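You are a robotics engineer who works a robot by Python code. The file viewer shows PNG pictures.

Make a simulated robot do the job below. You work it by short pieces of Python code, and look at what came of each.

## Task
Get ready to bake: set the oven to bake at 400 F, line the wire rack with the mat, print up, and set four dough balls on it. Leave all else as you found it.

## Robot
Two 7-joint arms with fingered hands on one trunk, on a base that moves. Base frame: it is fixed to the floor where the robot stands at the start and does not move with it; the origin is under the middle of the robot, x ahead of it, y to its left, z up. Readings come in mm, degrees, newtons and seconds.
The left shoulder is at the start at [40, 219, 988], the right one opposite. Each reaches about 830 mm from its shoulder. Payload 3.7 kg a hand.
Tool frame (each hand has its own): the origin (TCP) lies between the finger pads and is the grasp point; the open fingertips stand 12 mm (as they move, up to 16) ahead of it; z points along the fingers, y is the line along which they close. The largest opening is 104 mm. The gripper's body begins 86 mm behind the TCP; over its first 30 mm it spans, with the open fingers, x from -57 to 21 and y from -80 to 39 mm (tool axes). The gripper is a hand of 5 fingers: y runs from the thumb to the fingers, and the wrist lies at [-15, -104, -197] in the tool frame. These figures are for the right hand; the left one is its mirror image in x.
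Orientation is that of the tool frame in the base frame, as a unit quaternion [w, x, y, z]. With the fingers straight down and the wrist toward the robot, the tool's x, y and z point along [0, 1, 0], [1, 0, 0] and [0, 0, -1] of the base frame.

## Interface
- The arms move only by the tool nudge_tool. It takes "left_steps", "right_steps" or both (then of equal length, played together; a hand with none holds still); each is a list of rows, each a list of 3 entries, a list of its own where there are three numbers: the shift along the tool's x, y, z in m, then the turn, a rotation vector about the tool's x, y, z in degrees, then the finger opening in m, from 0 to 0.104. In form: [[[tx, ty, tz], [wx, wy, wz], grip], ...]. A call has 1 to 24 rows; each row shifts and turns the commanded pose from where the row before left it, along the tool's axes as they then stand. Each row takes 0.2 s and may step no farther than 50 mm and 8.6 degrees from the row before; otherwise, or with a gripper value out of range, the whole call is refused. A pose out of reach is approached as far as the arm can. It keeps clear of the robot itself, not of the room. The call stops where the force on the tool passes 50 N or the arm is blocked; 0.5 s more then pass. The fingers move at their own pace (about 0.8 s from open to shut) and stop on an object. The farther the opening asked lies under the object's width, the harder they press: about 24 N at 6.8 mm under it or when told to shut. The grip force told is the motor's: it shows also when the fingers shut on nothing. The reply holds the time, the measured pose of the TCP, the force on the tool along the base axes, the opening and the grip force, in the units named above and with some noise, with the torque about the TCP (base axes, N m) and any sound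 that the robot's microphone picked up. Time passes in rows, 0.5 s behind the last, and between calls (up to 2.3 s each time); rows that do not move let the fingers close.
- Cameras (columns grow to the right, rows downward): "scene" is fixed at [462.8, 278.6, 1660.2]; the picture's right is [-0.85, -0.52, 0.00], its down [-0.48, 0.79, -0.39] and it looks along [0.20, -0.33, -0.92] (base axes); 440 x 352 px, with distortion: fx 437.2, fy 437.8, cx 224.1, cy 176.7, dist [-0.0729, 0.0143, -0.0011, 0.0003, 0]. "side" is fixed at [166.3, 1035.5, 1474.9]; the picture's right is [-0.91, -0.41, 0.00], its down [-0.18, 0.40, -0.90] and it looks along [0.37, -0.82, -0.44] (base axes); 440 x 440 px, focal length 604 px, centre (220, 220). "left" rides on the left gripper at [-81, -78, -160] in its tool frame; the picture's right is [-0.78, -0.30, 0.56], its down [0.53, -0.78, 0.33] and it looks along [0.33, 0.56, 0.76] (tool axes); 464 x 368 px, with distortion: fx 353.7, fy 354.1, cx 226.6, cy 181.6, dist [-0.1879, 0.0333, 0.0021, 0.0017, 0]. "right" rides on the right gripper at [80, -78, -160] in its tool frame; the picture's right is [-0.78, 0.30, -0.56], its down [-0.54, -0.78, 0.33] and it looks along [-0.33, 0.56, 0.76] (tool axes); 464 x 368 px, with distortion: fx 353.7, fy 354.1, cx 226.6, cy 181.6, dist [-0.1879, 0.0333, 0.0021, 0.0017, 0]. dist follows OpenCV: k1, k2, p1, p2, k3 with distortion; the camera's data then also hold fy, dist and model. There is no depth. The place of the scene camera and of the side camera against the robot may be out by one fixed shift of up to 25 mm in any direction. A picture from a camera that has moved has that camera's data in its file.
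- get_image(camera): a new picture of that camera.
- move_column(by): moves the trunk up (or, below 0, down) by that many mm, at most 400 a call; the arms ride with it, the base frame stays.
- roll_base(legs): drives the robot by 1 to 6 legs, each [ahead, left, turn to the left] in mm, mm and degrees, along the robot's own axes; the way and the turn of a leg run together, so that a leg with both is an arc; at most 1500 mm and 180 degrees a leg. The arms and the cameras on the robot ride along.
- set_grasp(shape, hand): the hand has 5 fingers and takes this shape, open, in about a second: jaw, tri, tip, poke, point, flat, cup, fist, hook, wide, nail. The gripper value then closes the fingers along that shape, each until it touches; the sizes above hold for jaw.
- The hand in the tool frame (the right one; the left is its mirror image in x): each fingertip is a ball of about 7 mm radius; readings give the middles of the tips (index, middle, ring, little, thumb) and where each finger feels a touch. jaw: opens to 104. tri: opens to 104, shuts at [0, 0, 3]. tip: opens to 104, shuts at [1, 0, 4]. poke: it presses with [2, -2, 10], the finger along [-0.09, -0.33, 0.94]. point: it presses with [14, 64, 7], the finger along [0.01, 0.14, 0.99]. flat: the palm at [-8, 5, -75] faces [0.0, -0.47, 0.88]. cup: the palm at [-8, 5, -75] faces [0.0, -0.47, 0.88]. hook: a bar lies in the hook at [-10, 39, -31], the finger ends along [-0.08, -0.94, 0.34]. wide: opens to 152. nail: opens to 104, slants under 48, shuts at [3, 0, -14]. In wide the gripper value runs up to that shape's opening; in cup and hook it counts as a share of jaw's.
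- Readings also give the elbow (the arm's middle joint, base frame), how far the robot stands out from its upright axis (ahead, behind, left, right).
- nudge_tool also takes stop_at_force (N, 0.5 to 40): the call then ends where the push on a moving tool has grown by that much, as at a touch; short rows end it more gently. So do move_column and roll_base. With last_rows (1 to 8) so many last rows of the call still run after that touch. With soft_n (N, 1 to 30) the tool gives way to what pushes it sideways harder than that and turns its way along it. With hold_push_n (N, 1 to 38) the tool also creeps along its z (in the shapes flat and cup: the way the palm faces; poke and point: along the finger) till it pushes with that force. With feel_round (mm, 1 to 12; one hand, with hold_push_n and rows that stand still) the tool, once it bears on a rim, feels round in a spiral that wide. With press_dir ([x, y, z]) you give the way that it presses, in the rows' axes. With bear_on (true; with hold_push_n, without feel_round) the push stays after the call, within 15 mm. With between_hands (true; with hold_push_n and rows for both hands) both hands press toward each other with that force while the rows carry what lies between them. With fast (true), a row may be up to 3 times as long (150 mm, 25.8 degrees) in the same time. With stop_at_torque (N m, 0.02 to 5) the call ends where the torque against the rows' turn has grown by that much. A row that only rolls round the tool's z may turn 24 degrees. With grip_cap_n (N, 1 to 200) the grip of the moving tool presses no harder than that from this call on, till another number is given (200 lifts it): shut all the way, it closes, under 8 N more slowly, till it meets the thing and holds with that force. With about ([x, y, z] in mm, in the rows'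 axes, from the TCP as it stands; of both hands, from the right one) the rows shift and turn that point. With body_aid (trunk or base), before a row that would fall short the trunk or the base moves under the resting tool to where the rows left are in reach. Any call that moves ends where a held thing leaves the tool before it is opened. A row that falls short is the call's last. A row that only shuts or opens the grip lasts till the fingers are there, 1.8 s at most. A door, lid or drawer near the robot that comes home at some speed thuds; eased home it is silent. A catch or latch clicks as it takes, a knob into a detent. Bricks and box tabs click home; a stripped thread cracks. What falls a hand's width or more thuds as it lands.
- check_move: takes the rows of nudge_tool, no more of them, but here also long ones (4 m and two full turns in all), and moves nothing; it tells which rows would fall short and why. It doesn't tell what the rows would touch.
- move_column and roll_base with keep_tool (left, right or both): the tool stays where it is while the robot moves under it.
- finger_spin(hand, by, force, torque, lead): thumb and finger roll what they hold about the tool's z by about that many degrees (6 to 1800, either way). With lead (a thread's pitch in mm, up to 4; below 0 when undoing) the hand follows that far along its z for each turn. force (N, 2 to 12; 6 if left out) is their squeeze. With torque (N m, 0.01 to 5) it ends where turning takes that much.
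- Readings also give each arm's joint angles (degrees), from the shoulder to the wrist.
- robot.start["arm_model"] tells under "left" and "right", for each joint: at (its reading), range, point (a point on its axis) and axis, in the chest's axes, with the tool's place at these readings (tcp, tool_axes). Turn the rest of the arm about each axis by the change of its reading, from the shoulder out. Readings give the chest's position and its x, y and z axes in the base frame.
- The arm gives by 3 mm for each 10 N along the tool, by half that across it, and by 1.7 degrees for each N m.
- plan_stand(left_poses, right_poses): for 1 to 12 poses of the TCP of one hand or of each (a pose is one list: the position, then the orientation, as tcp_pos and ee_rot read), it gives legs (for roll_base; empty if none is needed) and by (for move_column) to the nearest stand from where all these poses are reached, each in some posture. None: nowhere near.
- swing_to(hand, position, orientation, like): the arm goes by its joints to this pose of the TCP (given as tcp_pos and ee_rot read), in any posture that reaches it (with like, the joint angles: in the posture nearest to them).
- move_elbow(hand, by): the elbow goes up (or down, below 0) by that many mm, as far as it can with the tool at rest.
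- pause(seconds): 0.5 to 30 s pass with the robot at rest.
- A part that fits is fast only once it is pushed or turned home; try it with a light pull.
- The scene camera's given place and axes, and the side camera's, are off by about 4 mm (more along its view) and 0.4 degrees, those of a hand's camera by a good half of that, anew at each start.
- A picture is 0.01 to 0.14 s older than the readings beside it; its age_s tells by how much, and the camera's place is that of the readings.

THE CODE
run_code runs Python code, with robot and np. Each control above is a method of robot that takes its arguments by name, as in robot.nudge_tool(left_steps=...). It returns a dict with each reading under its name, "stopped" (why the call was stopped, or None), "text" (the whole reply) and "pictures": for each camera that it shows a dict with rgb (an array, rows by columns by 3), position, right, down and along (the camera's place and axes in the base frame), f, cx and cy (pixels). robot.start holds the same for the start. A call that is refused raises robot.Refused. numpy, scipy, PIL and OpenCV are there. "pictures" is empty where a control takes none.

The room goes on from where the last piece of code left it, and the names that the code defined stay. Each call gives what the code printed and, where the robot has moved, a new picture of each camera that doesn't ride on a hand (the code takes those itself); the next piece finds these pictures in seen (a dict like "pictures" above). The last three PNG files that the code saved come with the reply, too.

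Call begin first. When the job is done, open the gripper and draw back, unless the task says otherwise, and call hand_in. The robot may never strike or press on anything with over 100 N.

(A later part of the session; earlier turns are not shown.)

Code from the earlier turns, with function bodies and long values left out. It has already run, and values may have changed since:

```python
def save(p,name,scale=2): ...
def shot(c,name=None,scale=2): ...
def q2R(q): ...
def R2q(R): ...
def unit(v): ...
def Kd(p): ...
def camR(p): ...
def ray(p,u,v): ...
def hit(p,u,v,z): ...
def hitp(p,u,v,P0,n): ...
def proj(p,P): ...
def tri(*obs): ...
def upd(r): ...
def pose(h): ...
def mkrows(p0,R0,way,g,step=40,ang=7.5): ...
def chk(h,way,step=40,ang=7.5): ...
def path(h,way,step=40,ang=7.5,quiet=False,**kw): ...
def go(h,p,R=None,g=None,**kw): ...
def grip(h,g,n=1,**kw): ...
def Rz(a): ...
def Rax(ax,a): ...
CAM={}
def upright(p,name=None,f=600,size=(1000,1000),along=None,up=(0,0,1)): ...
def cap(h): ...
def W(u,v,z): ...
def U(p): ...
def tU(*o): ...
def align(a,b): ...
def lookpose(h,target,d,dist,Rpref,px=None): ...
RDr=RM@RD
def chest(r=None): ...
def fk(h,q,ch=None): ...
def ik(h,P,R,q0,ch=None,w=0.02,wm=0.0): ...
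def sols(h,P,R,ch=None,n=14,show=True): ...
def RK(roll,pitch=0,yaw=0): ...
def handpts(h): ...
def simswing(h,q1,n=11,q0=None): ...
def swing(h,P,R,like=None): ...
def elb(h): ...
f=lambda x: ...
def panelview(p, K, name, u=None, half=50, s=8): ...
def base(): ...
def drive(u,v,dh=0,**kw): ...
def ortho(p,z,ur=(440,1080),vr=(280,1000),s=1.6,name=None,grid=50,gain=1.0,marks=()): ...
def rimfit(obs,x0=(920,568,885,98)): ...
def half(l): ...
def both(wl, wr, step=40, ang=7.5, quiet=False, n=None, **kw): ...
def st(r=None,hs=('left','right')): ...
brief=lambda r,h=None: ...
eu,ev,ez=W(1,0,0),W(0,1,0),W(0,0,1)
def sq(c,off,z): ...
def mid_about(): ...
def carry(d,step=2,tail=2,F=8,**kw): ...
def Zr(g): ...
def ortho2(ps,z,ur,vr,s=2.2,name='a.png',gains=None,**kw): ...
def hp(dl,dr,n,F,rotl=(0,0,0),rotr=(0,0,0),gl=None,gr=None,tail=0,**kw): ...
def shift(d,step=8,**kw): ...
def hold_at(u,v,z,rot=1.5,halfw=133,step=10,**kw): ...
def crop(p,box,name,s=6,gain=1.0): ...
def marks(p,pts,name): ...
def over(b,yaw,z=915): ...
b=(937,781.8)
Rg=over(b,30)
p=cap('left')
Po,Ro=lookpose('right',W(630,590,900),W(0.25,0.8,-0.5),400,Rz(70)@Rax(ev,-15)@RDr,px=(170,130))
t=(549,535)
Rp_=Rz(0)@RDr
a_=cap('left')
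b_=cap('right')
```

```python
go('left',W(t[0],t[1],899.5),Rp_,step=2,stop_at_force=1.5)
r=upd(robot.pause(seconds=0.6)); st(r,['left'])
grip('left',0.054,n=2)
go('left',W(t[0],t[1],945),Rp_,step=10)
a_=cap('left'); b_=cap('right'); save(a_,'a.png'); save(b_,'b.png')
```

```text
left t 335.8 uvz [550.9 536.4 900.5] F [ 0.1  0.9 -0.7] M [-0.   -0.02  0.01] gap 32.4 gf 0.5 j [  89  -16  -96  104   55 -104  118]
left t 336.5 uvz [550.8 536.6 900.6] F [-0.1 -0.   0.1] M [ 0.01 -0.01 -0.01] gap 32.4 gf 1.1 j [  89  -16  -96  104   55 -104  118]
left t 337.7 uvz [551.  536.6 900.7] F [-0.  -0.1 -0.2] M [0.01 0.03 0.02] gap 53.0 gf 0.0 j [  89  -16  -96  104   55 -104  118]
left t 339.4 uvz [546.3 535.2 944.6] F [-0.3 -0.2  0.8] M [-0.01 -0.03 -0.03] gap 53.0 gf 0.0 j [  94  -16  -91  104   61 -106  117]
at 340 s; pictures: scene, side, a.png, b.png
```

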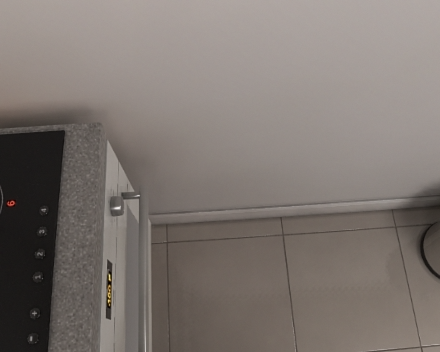

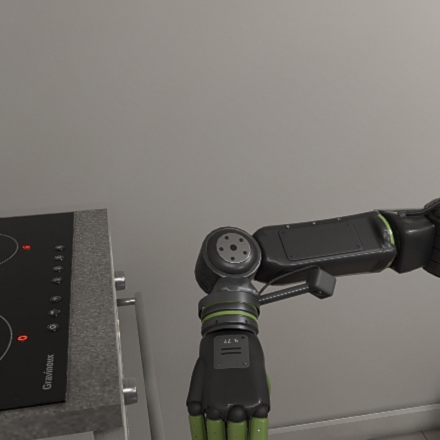

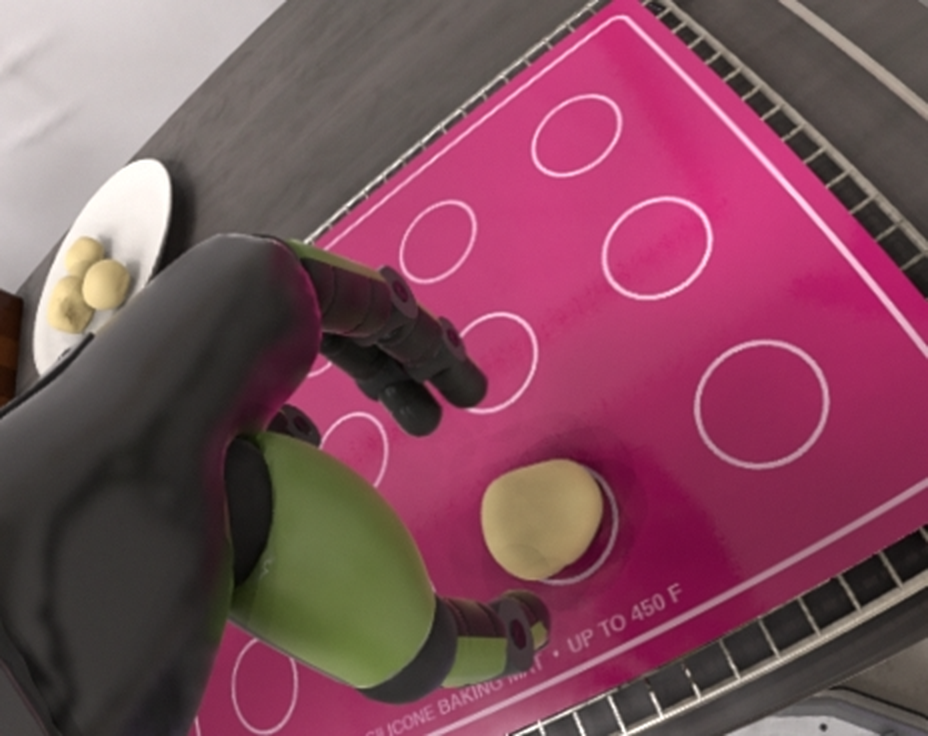

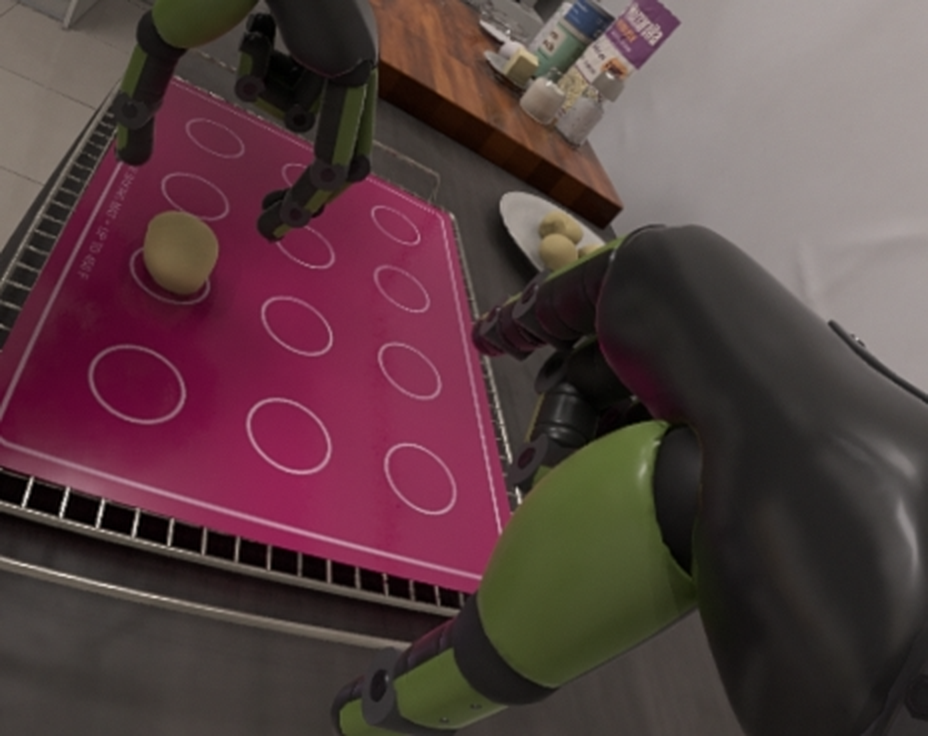

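```python
def pick(b,yaw,g=0.033,z=879.5):
    Rg=Rz(yaw)@RDr
    go('left',W(b[0],b[1],945),Rg,quiet=True,step=30,ang=5)
    go('left',W(b[0],b[1],912),Rg,step=12,quiet=True)
    p=cap('left'); marks(p,[W(b[0],b[1],879)],'a.png')
    r=go('left',W(b[0],b[1],z),Rg,step=6,stop_at_force=1.5)
    if r['stopped']: return None
    r=grip('left',g,n=3)
    go('left',W(b[0],b[1],905),Rg,step=5)
    p=cap('left'); save(p,'b.png'); return Rg
b=(884,800); Rg=pick(b,-15)
```

```text
left t 348.7 uvz [886.6 802.5 880.1] F [-0.4 -0.2  1.2] M [-0.01 -0.   -0.01] gap 53.0 gf 0.0 j [ 85  26 -93  72  64 -54  40]
left t 350.5 uvz [886.5 802.4 880. ] F [-0.2  0.  -0. ] M [ 0.   -0.01  0.02] gap 29.3 gf 0.5 j [ 85  26 -93  72  64 -54  41]
left t 352.3 uvz [882.3 798.8 904.6] F [-0.9 -0.1 -1.3] M [ 0.01 -0.01  0.02] gap 27.9 gf 0.3 j [ 87  26 -92  73  65 -56  40]
at 353 s; pictures: scene, side, a.png, b.png
```

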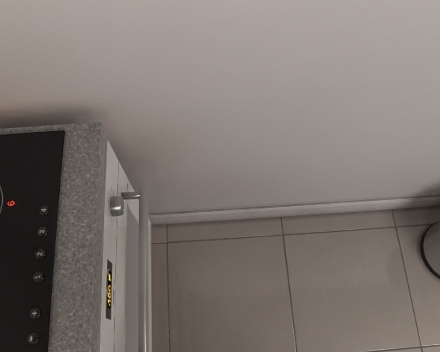

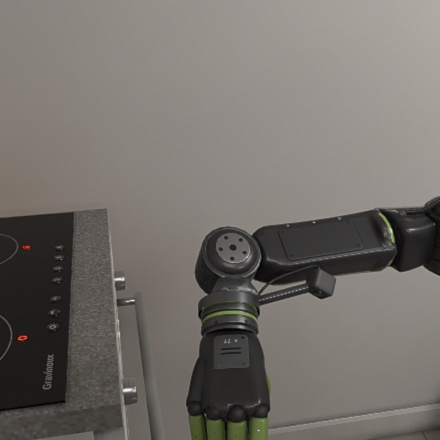

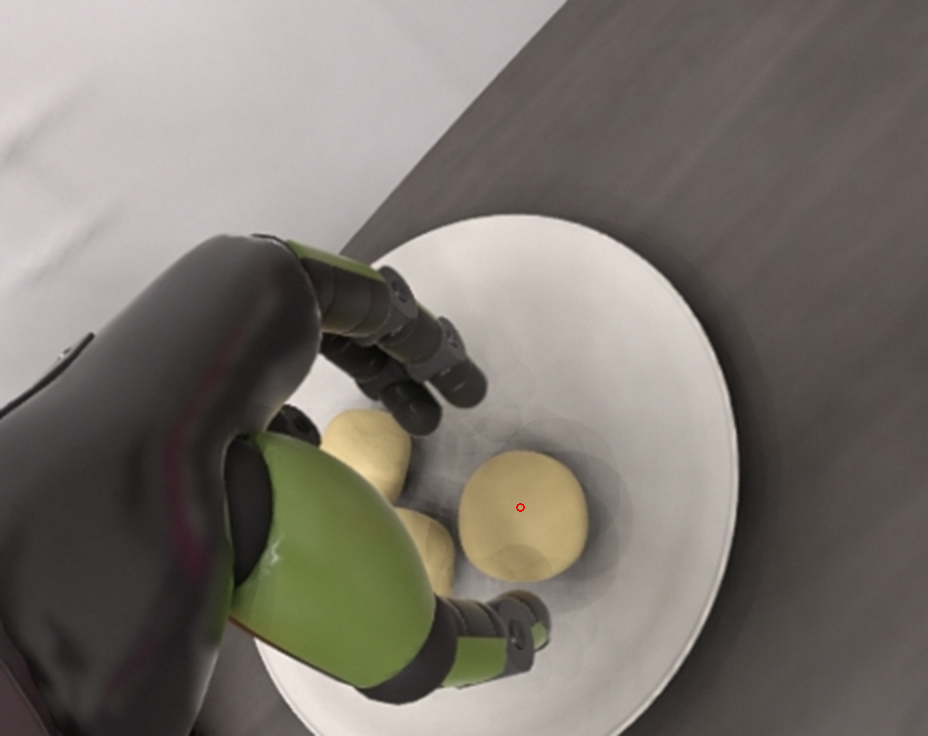

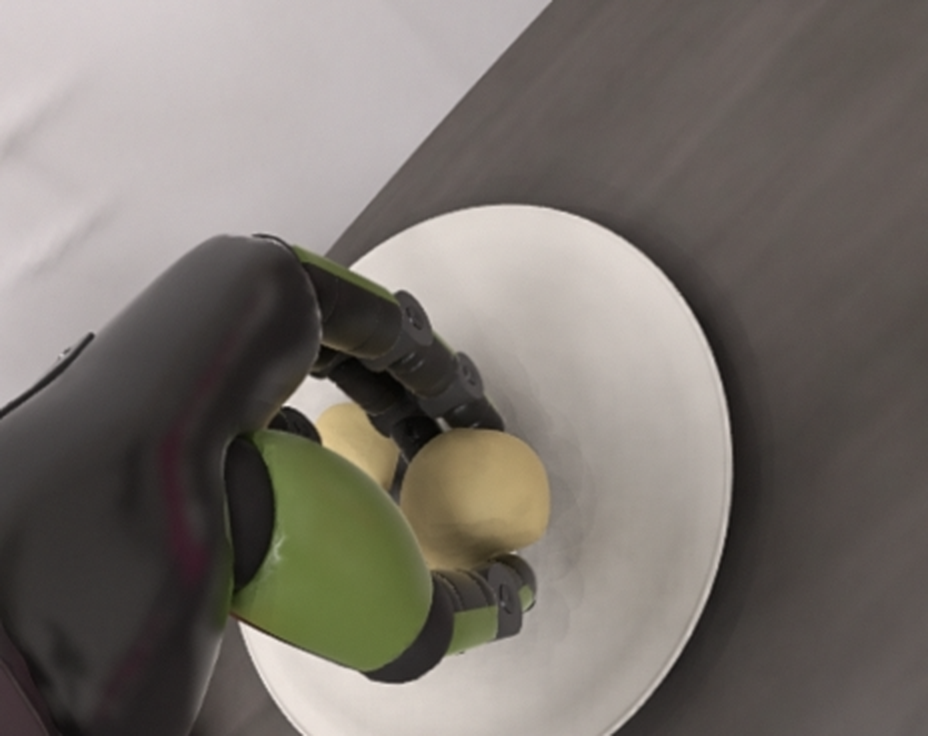

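```python
def place(t,Rg,yaw=0,z=899.5):
    Rp_=Rz(yaw)@RDr; c=U(pose('left')[0])
    r=path('left',[(W(c[0],c[1],928),Rg),(W(t[0],t[1],928),Rp_)],step=14,ang=3)
    if r['stopped']: return
    go('left',W(t[0],t[1],906),Rp_,step=5,stop_at_force=1.5,quiet=True)
    go('left',W(t[0],t[1],z),Rp_,step=2,stop_at_force=1.5)
    grip('left',0.054,n=2)
    c=U(pose('left')[0])
    go('left',W(c[0],c[1],945),Rp_,step=10)
    a_=cap('left'); b_=cap('right'); save(a_,'a.png'); save(b_,'b.png')
place((693,535),Rg,-10)
```

```text
left t 360.7 uvz [693.1 535.8 929.6] F [-0.2  1.  -0.4] M [ 0.04 -0.    0.  ] gap 27.0 gf 0.0 j [ 92  -6 -93  87  55 -83  87]
left t 363.3 uvz [693.3 536.2 900.1] F [ 0.4 -0.1 -0.6] M [-0.01 -0.03 -0.03] gap 27.0 gf 0.2 j [ 88  -7 -94  86  51 -83  88]
left t 364.6 uvz [693.4 536.5 899.9] F [ 0.1 -0.1 -0. ] M [-0.01 -0.   -0.01] gap 52.8 gf 0.0 j [ 88  -7 -94  86  51 -83  88]
left t 366.2 uvz [694.9 536.4 943.5] F [-0.5  0.6  0.3] M [ 0.01 -0.02 -0.01] gap 52.8 gf 0.1 j [ 92  -6 -90  87  55 -86  85]
at 366 s; pictures: scene, side, a.png, b.png
```

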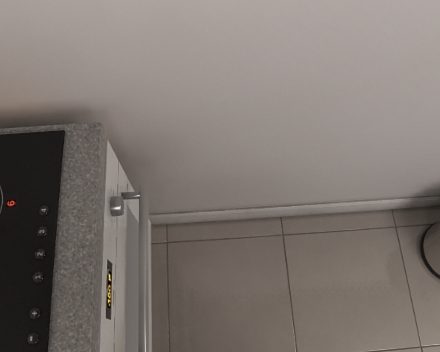

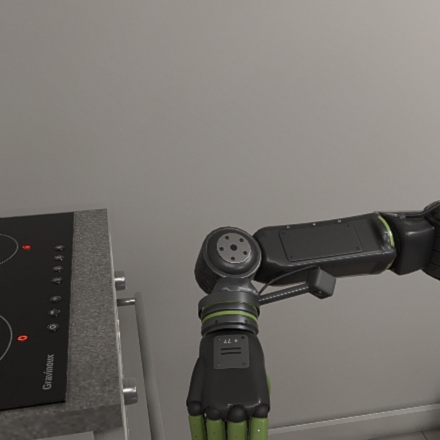

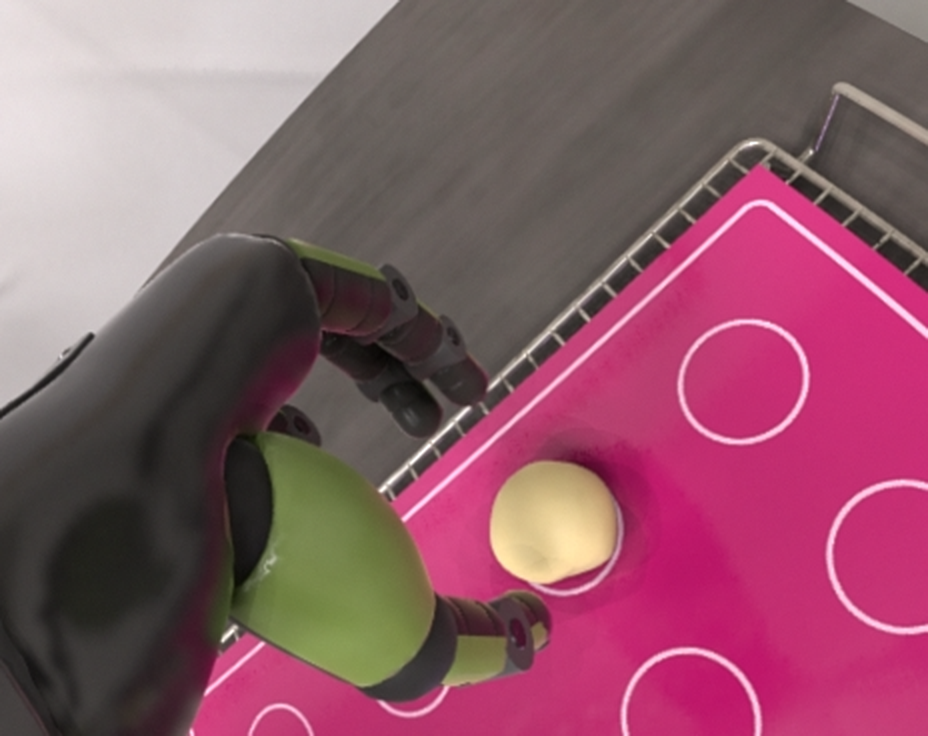

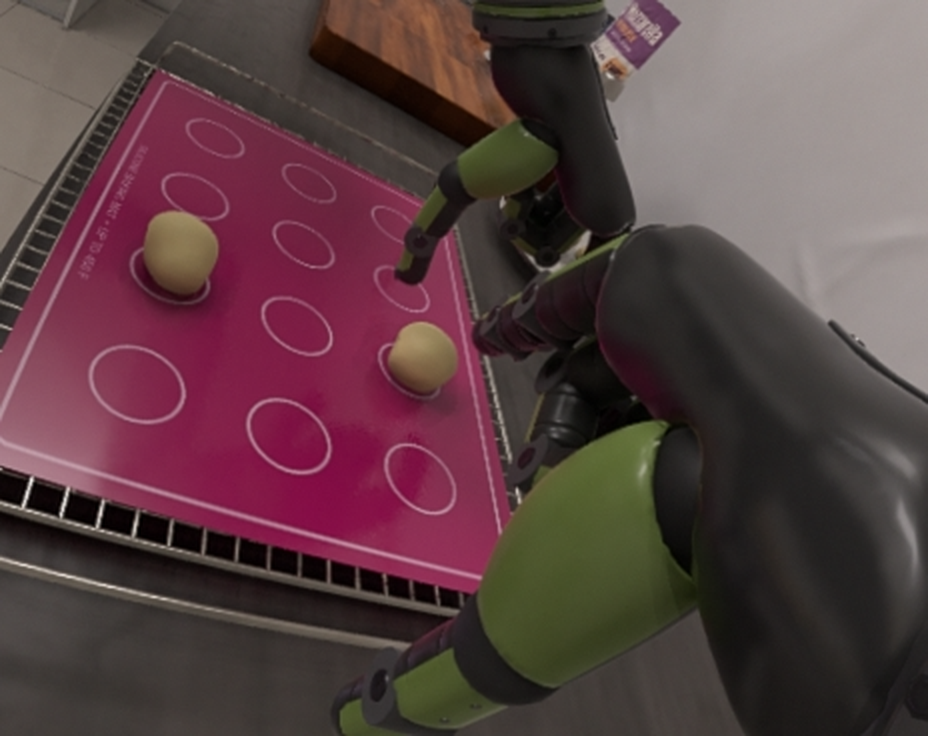

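```python
b=(947,838)
for yw in (45,-50):
    R_=Rz(yw)@RDr
    print(yw,robot.check_move(left_steps=mkrows(*pose('left'),[(W(b[0],b[1],945),R_),(W(b[0],b[1],879),R_)],0.054,50,8.5))['text'].split('\n')[0]); sols('left',W(b[0],b[1],879),R_,n=1)
```

```text
45 every row is in reach
[ 83.  -2. -82.  25.  44. -76.  77.] marg 21 elb [ 592.  888. 1096.] wr [ 862.  775. 1076.]
-50 left hand would fall short: row 10 (row 10: the arm is stretched; short by 11.0 mm and 0.0 degrees; the last pose is in reach with the trunk moved by -50.0 mm; with body_aid the robot looks for a place from which the rows are in reach)
at 369 s; pictures: scene, side
```

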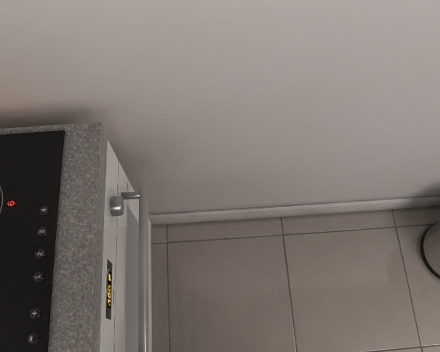

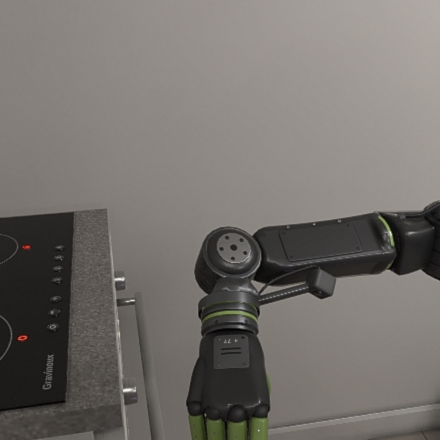

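```python
Rg=pick((946.5,837.5),45,g=0.034,z=879)
```

```text
left t 377.7 uvz [946.5 837.4 881.8] F [-1.   0.8  0.2] M [-0.03  0.01 -0.03] gap 53.1 gf 0.1 j [ 84  -1 -87  26  48 -76  79]
  STOP: stopped in row 6 (left hand): the force on the tool changed by as much as was asked; the commanded pose now lies on the row's line, as far along as the tool got {'stopped in row 6 (left hand)': "the force on the tool changed by as much as was asked; the commanded pose now lies on the row's line, as far along as the tool got"}
at 378 s; pictures: scene, side, a.png
```

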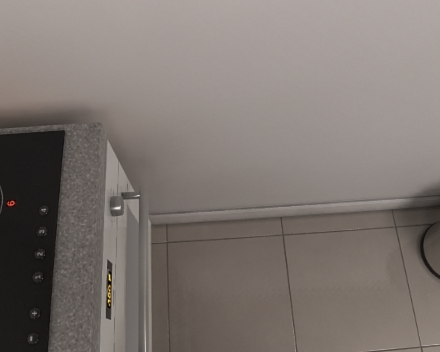

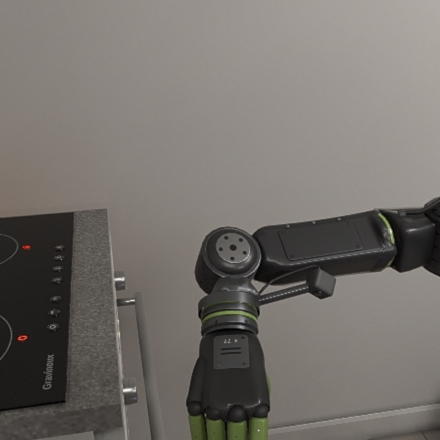

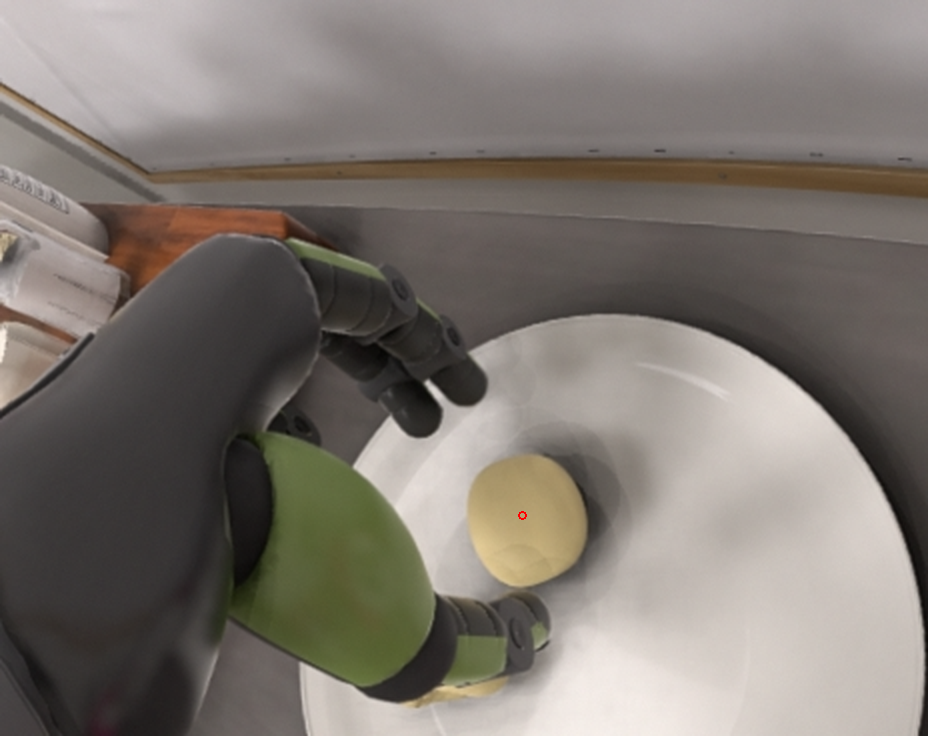

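```python
Rg=Rz(45)@RDr; b=(946,837)
grip('left',0.045,n=2)
go('left',W(b[0],b[1],879.5),Rg,step=2,stop_at_force=1.5)
grip('left',0.034,n=3)
go('left',W(b[0],b[1],905),Rg,step=5)
p=cap('left'); save(p,'b.png')
```

```text
left t 381.6 uvz [946.3 836.9 881.5] F [0.  0.1 0.2] M [-0.04 -0.02  0.02] gap 44.6 gf 0.1 j [ 84  -1 -87  26  48 -76  79]
left t 382.6 uvz [944.9 836.8 880.7] F [ 0.4  1.1 -0.5] M [ 0.01 -0.03  0.04] gap 44.6 gf 0.1 j [ 84  -1 -87  27  48 -76  79]
left t 384.1 uvz [944.9 837.1 880.5] F [-0.2  0.   0.1] M [0.   0.02 0.01] gap 33.9 gf 2.9 j [ 84   0 -87  27  48 -76  79]
left t 385.6 uvz [947.3 836.8 903.9] F [ 0.7 -0.7 -0.3] M [ 0.02 -0.    0.02] gap 28.8 gf 0.3 j [ 86   0 -86  28  48 -78  78]
at 386 s; pictures: scene, side, b.png
```

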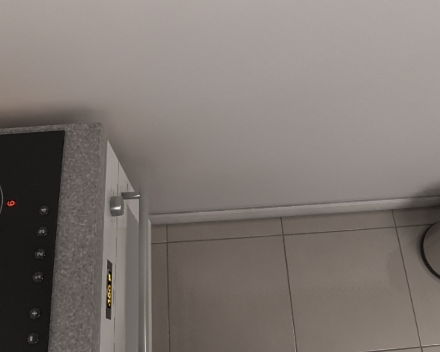

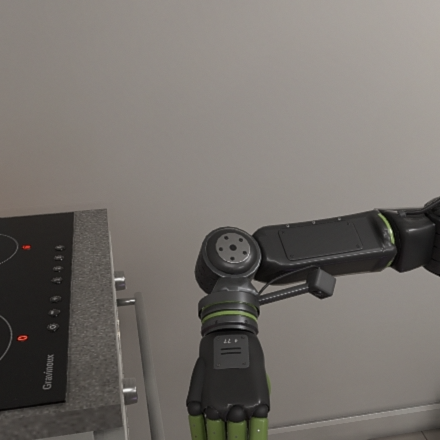

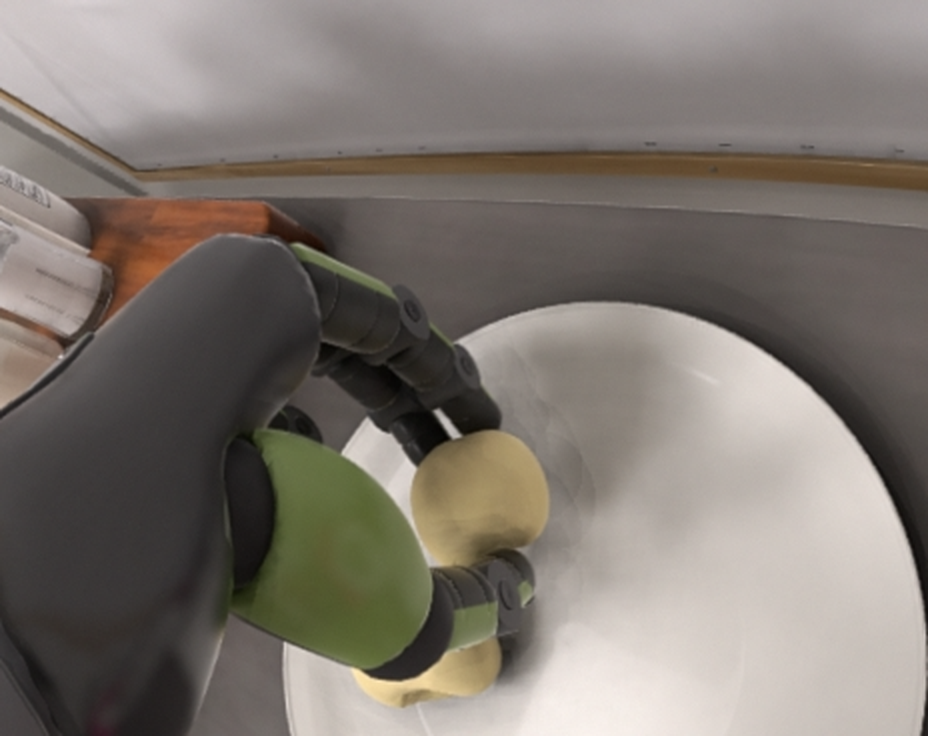

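```python
place((548,688),Rg,10,z=900.5)
go('left',W(800,800,960),Rz(-10)@RDr,step=30,ang=5)
def topview(c,z,name,half=45,s=9,yaw=-25):
    Pa_,Ra_=lookpose('left',W(c[0],c[1],z),W(0.2,-0.1,-0.95),245,Rz(yaw)@RDr,px=(320,250))
    go('left',Pa_,Ra_,step=30,ang=6,quiet=True)
    p=cap('left'); ortho(p,z,ur=(c[0]-half,c[0]+half),vr=(c[1]-half,c[1]+half),s=s,name=name,grid=10); return p
p4=topview((899,846),879,'c.png')
```

```text
left t 396.2 uvz [547.2 688.1 929.5] F [0.9 0.2 0. ] M [-0.01 -0.    0.01] gap 26.3 gf 0.5 j [ 104    5 -101  131   69 -100  136]
left t 398.7 uvz [548.6 688.1 901.9] F [-0.1 -0.   0.3] M [ 0.01  0.01 -0.03] gap 26.3 gf 0.1 j [ 101    4 -105  131   64  -99  138]
left t 400.0 uvz [548.5 687.9 901.9] F [-0.   0.1 -0. ] M [ 0.03 -0.01  0.03] gap 52.6 gf 0.0 j [ 101    4 -105  131   64  -99  138]
left t 401.5 uvz [548.8 688.9 945.2] F [0.4 0.7 0. ] M [0.01 0.01 0.01] gap 52.7 gf 0.2 j [ 105    6  -99  132   71 -101  135]
left t 405.1 uvz [800.1 798.7 960. ] F [-0.6  0.2 -0.9] M [ 0.02 -0.    0.03] gap 52.7 gf 0.0 j [ 104   34 -106   98   67  -61   64]
at 407 s; pictures: scene, side, a.png, b.png, c.png
```

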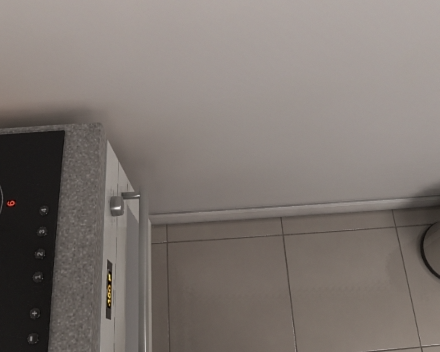

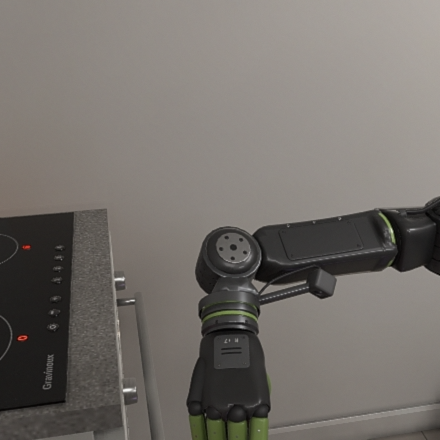

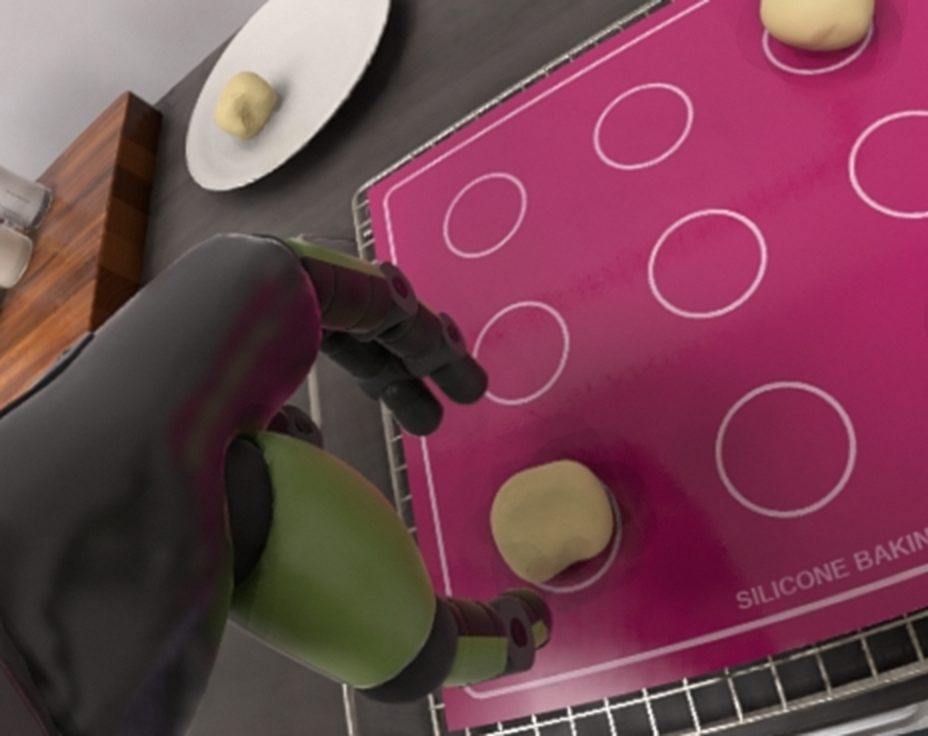

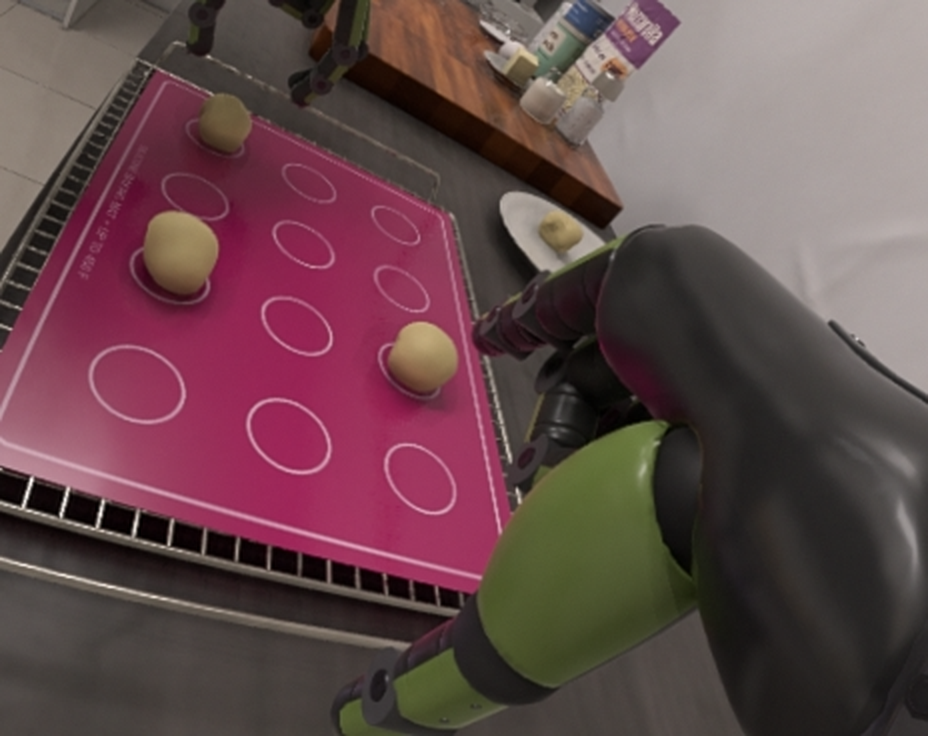

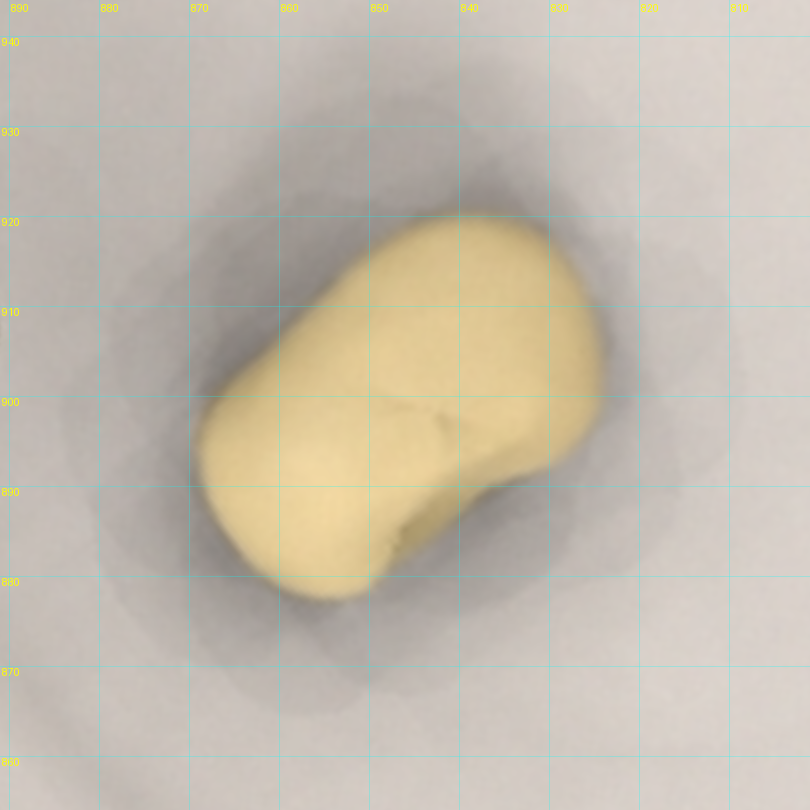

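```python
b=(898.7,846.3); Rg=Rz(-53)@RDr
go('left',W(b[0],b[1],940),Rg,g=0.060,ang=5)
go('left',W(b[0],b[1],910),Rg,step=10,quiet=True)
go('left',W(b[0],b[1],884),Rg,step=5,stop_at_force=1.5)
p=cap('left'); save(p,'a.png')
r=grip('left',0.046,n=3)
r=grip('left',0.036,n=4); print(r['left_fingertips'])
p=cap('left'); save(p,'b.png')
```

```text
left t 410.7 uvz [899.6 845.7 938.2] F [ 1.   0.5 -0.3] M [-0.03 -0.    0.  ] gap 58.9 gf 0.1 j [ 89  26 -87  51 107 -59 -34]
left t 413.4 uvz [899.3 846.  884.4] F [-0.   0.1 -0.4] M [ 0.01  0.01 -0.03] gap 58.9 gf 0.1 j [ 84  26 -86  50 106 -55 -36]
left t 415.1 uvz [899.2 846.  884.6] F [-0.1 -0.1 -0.1] M [0. 0. 0.] gap 45.7 gf 0.1 j [ 84  26 -86  50 106 -55 -36]
left t 416.8 uvz [899.2 845.8 884.6] F [-0.   0.1  0.1] M [0.02 0.01 0.01] gap 34.3 gf 0.5 j [ 84  26 -86  50 106 -55 -36]
[[-8.8, 23.8, 3.5], [9.2, 23.1, 3.9], [24.7, -5.4, -60.5], [35.9, -6.5, -66.5], [-0.1, -25.1, 2.5]]
at 417 s; pictures: scene, side, a.png, b.png
```

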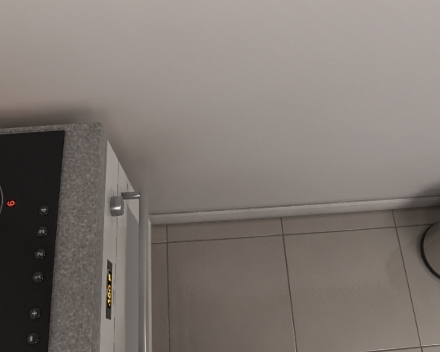

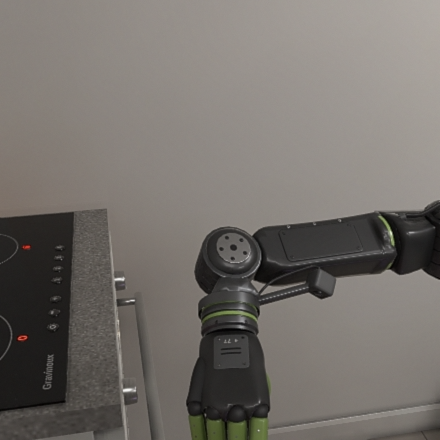

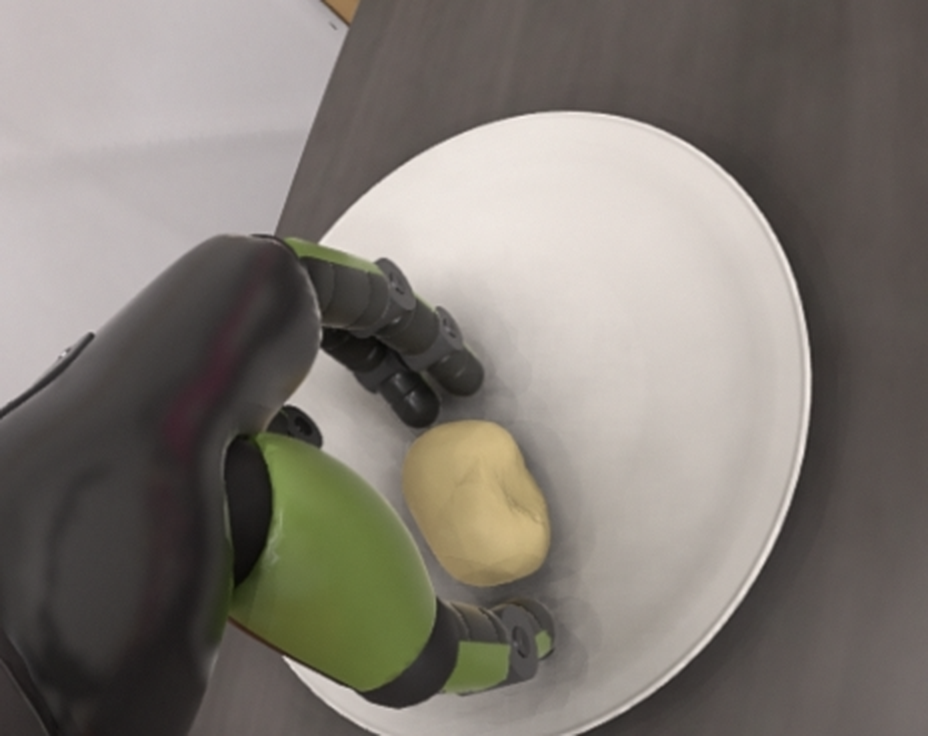

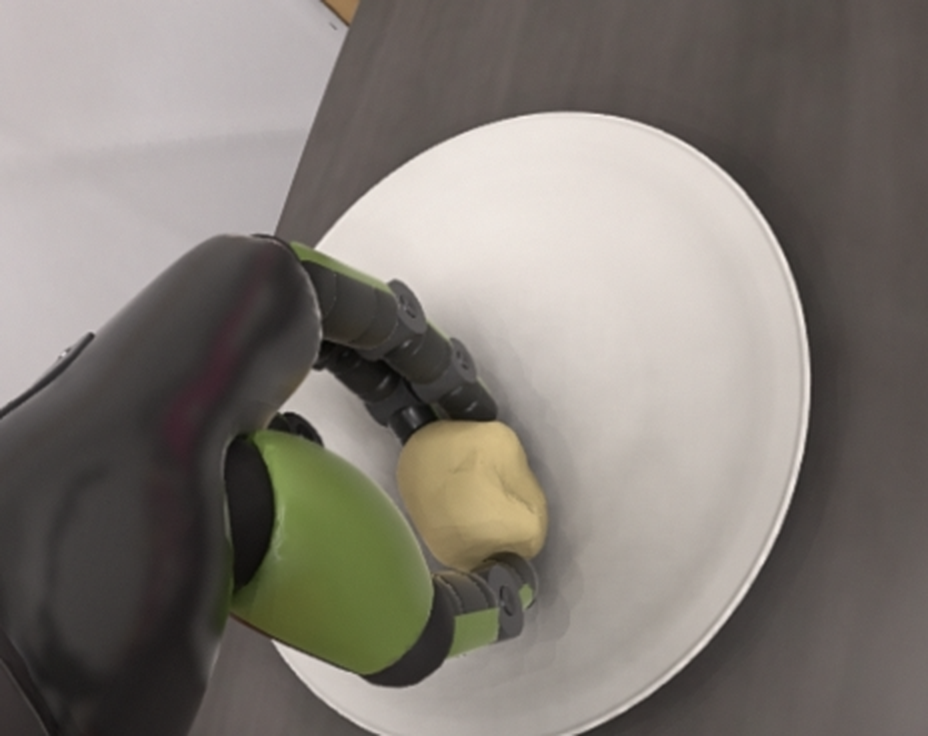

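```python
r=grip('left',0.030,n=4); print(r['left_fingertips'])
grip('left',0.056,n=2)
go('left',W(b[0],b[1],930),Rg,step=10,quiet=True)
p=cap('left'); uv=proj(p,W(b[0],b[1],880))[0]; crop(p,(int(uv[0])-60,int(uv[1])-60,int(uv[0])+60,int(uv[1])+60),'a.png')
p4=topview((899,846),879,'c.png')
```

```text
left t 420.3 uvz [899.2 845.9 884.6] F [-0.2  0.3 -0. ] M [-0.    0.03 -0.02] gap 29.4 gf 0.6 j [ 84  26 -86  50 106 -55 -36]
[[-8.2, 21.1, 4.7], [8.7, 20.1, 3.3], [24.5, -6.9, -59.6], [36.8, -7.2, -66.1], [-0.4, -21.6, 3.0]]
left t 421.6 uvz [899.2 846.  884.6] F [ 0.  -0.1  0.1] M [ 0.02 -0.04  0.03] gap 53.9 gf 0.1 j [ 84  26 -86  50 106 -55 -36]
at 428 s; pictures: scene, side, a.png, c.png
```

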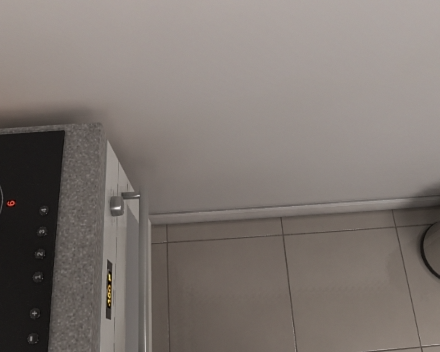

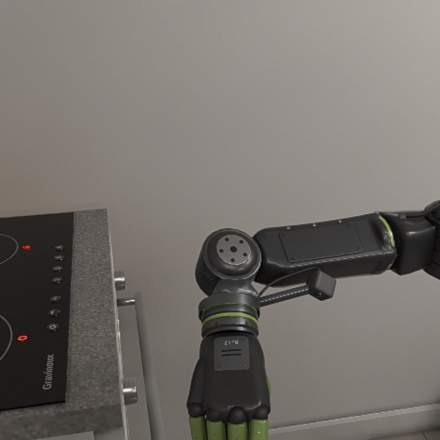

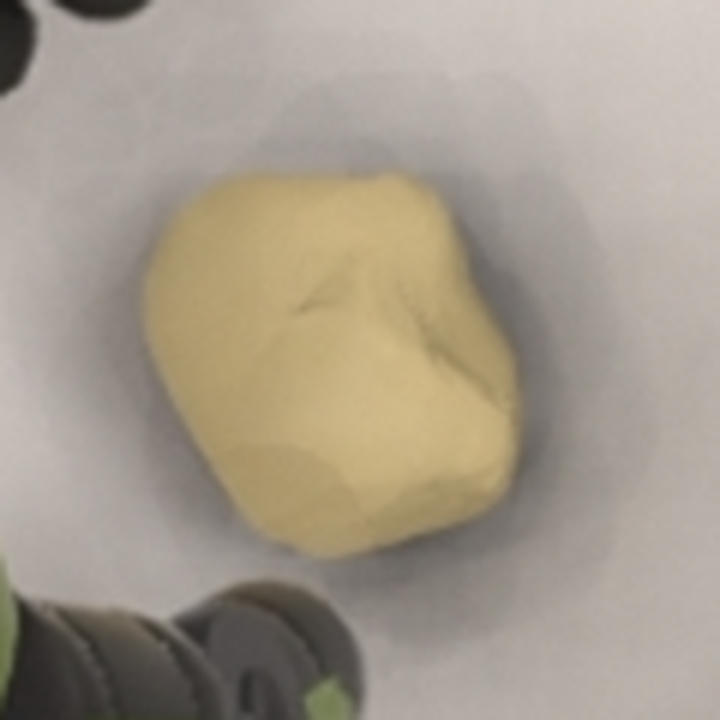

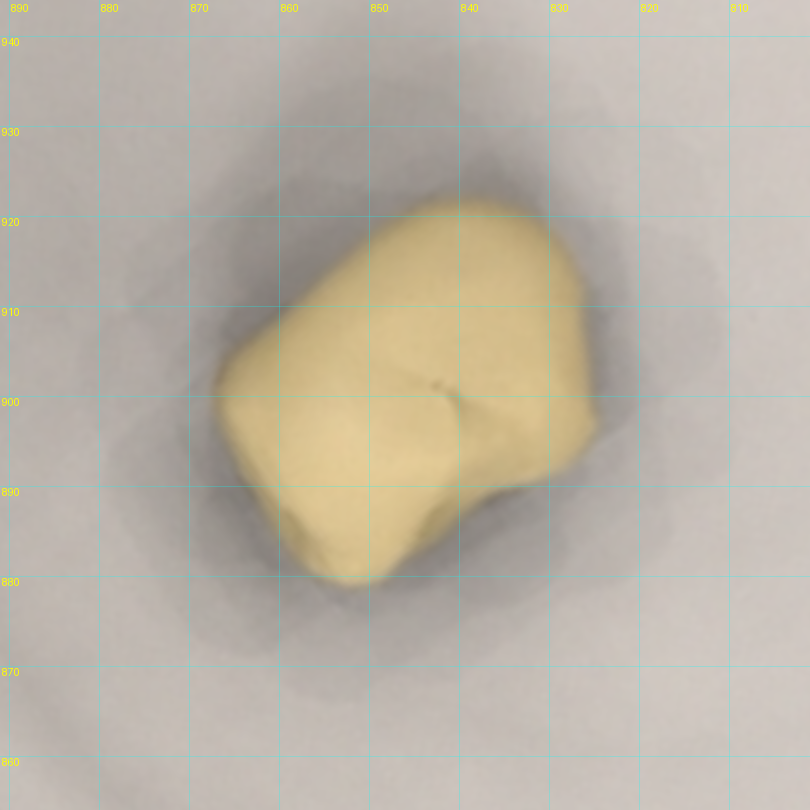

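```python
b=(900,845); Rg=Rz(-22)@RDr
go('left',W(b[0],b[1],930),Rg,g=0.056,ang=5,quiet=True)
go('left',W(b[0],b[1],908),Rg,step=10,quiet=True)
go('left',W(b[0],b[1],882),Rg,step=5,stop_at_force=1.5)
r=grip('left',0.034,n=4); print(r['left_fingertips'])
p=cap('left'); save(p,'a.png')
go('left',W(b[0],b[1],905),Rg,step=5)
p=cap('left'); save(p,'b.png')
```

```text
left t 433.5 uvz [899.2 845.1 882.8] F [ 0.4 -0.6  0.6] M [-0.05 -0.    0.  ] gap 54.3 gf 0.0 j [  89   29 -100   66   81  -45   22]
left t 435.5 uvz [899.2 845.3 883.2] F [-0.1  0.   0.1] M [ 0.02 -0.01 -0.01] gap 25.7 gf 0.8 j [  90   29 -100   66   81  -45   22]
[[-9.9, 20.5, 3.7], [8.5, 19.9, 3.5], [24.9, -6.9, -57.9], [35.4, -8.0, -64.2], [0.0, -23.6, 2.9]]
left t 437.4 uvz [899.4 844.3 903.7] F [0. 0. 0.] M [ 0.01 -0.02 -0.02] gap 24.3 gf 0.5 j [ 91  30 -99  67  82 -47  21]
at 438 s; pictures: scene, side, a.png, b.png
```

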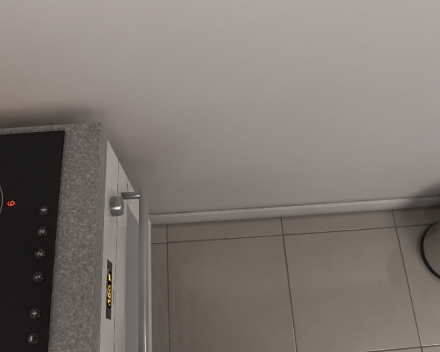

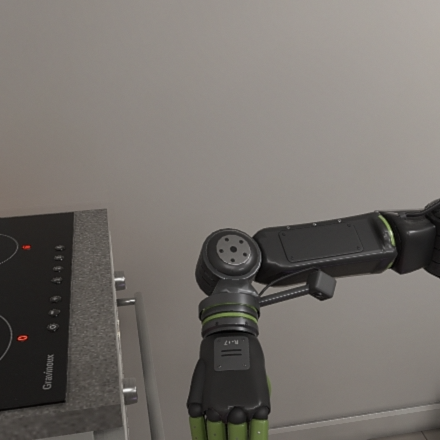

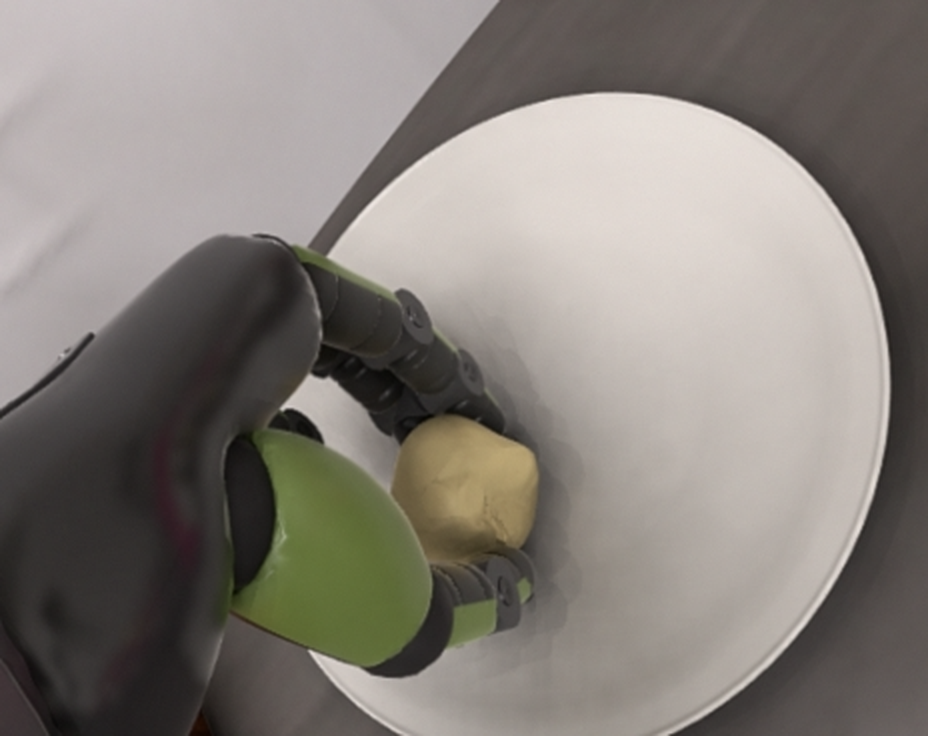

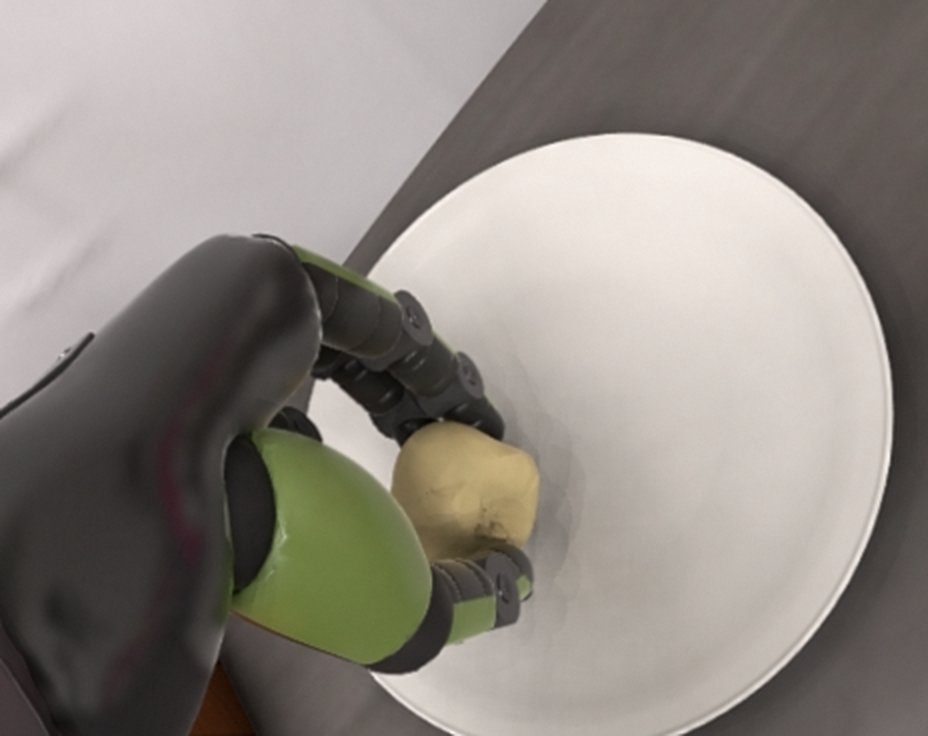

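```python
place((692,689),Rg,-15,z=902.5)
p5=topview((692,689),901,'c.png')
```

```text
left t 444.3 uvz [692.3 690.1 926.7] F [ 0.6 -0.4  0.3] M [-0.01 -0.02  0.03] gap 24.2 gf 0.1 j [  99   22 -101  113   57  -73   84]
left t 446.8 uvz [691.7 688.5 903.3] F [ 0.7 -0.2 -0.5] M [ 0.03 -0.01 -0.02] gap 24.2 gf 0.6 j [  96   22 -102  113   53  -72   86]
left t 448.0 uvz [691.7 688.7 903.2] F [-0.3 -0.1  0.1] M [ 0.01 -0.01 -0.02] gap 53.1 gf 0.0 j [  96   22 -102  113   54  -72   86]
left t 449.6 uvz [692.  687.9 943.7] F [-0.2  0.2 -0.2] M [-0.01 -0.03  0.04] gap 53.1 gf 0.2 j [ 99  22 -99 113  58 -74  84]
at 452 s; pictures: scene, side, a.png, b.png, c.png
```

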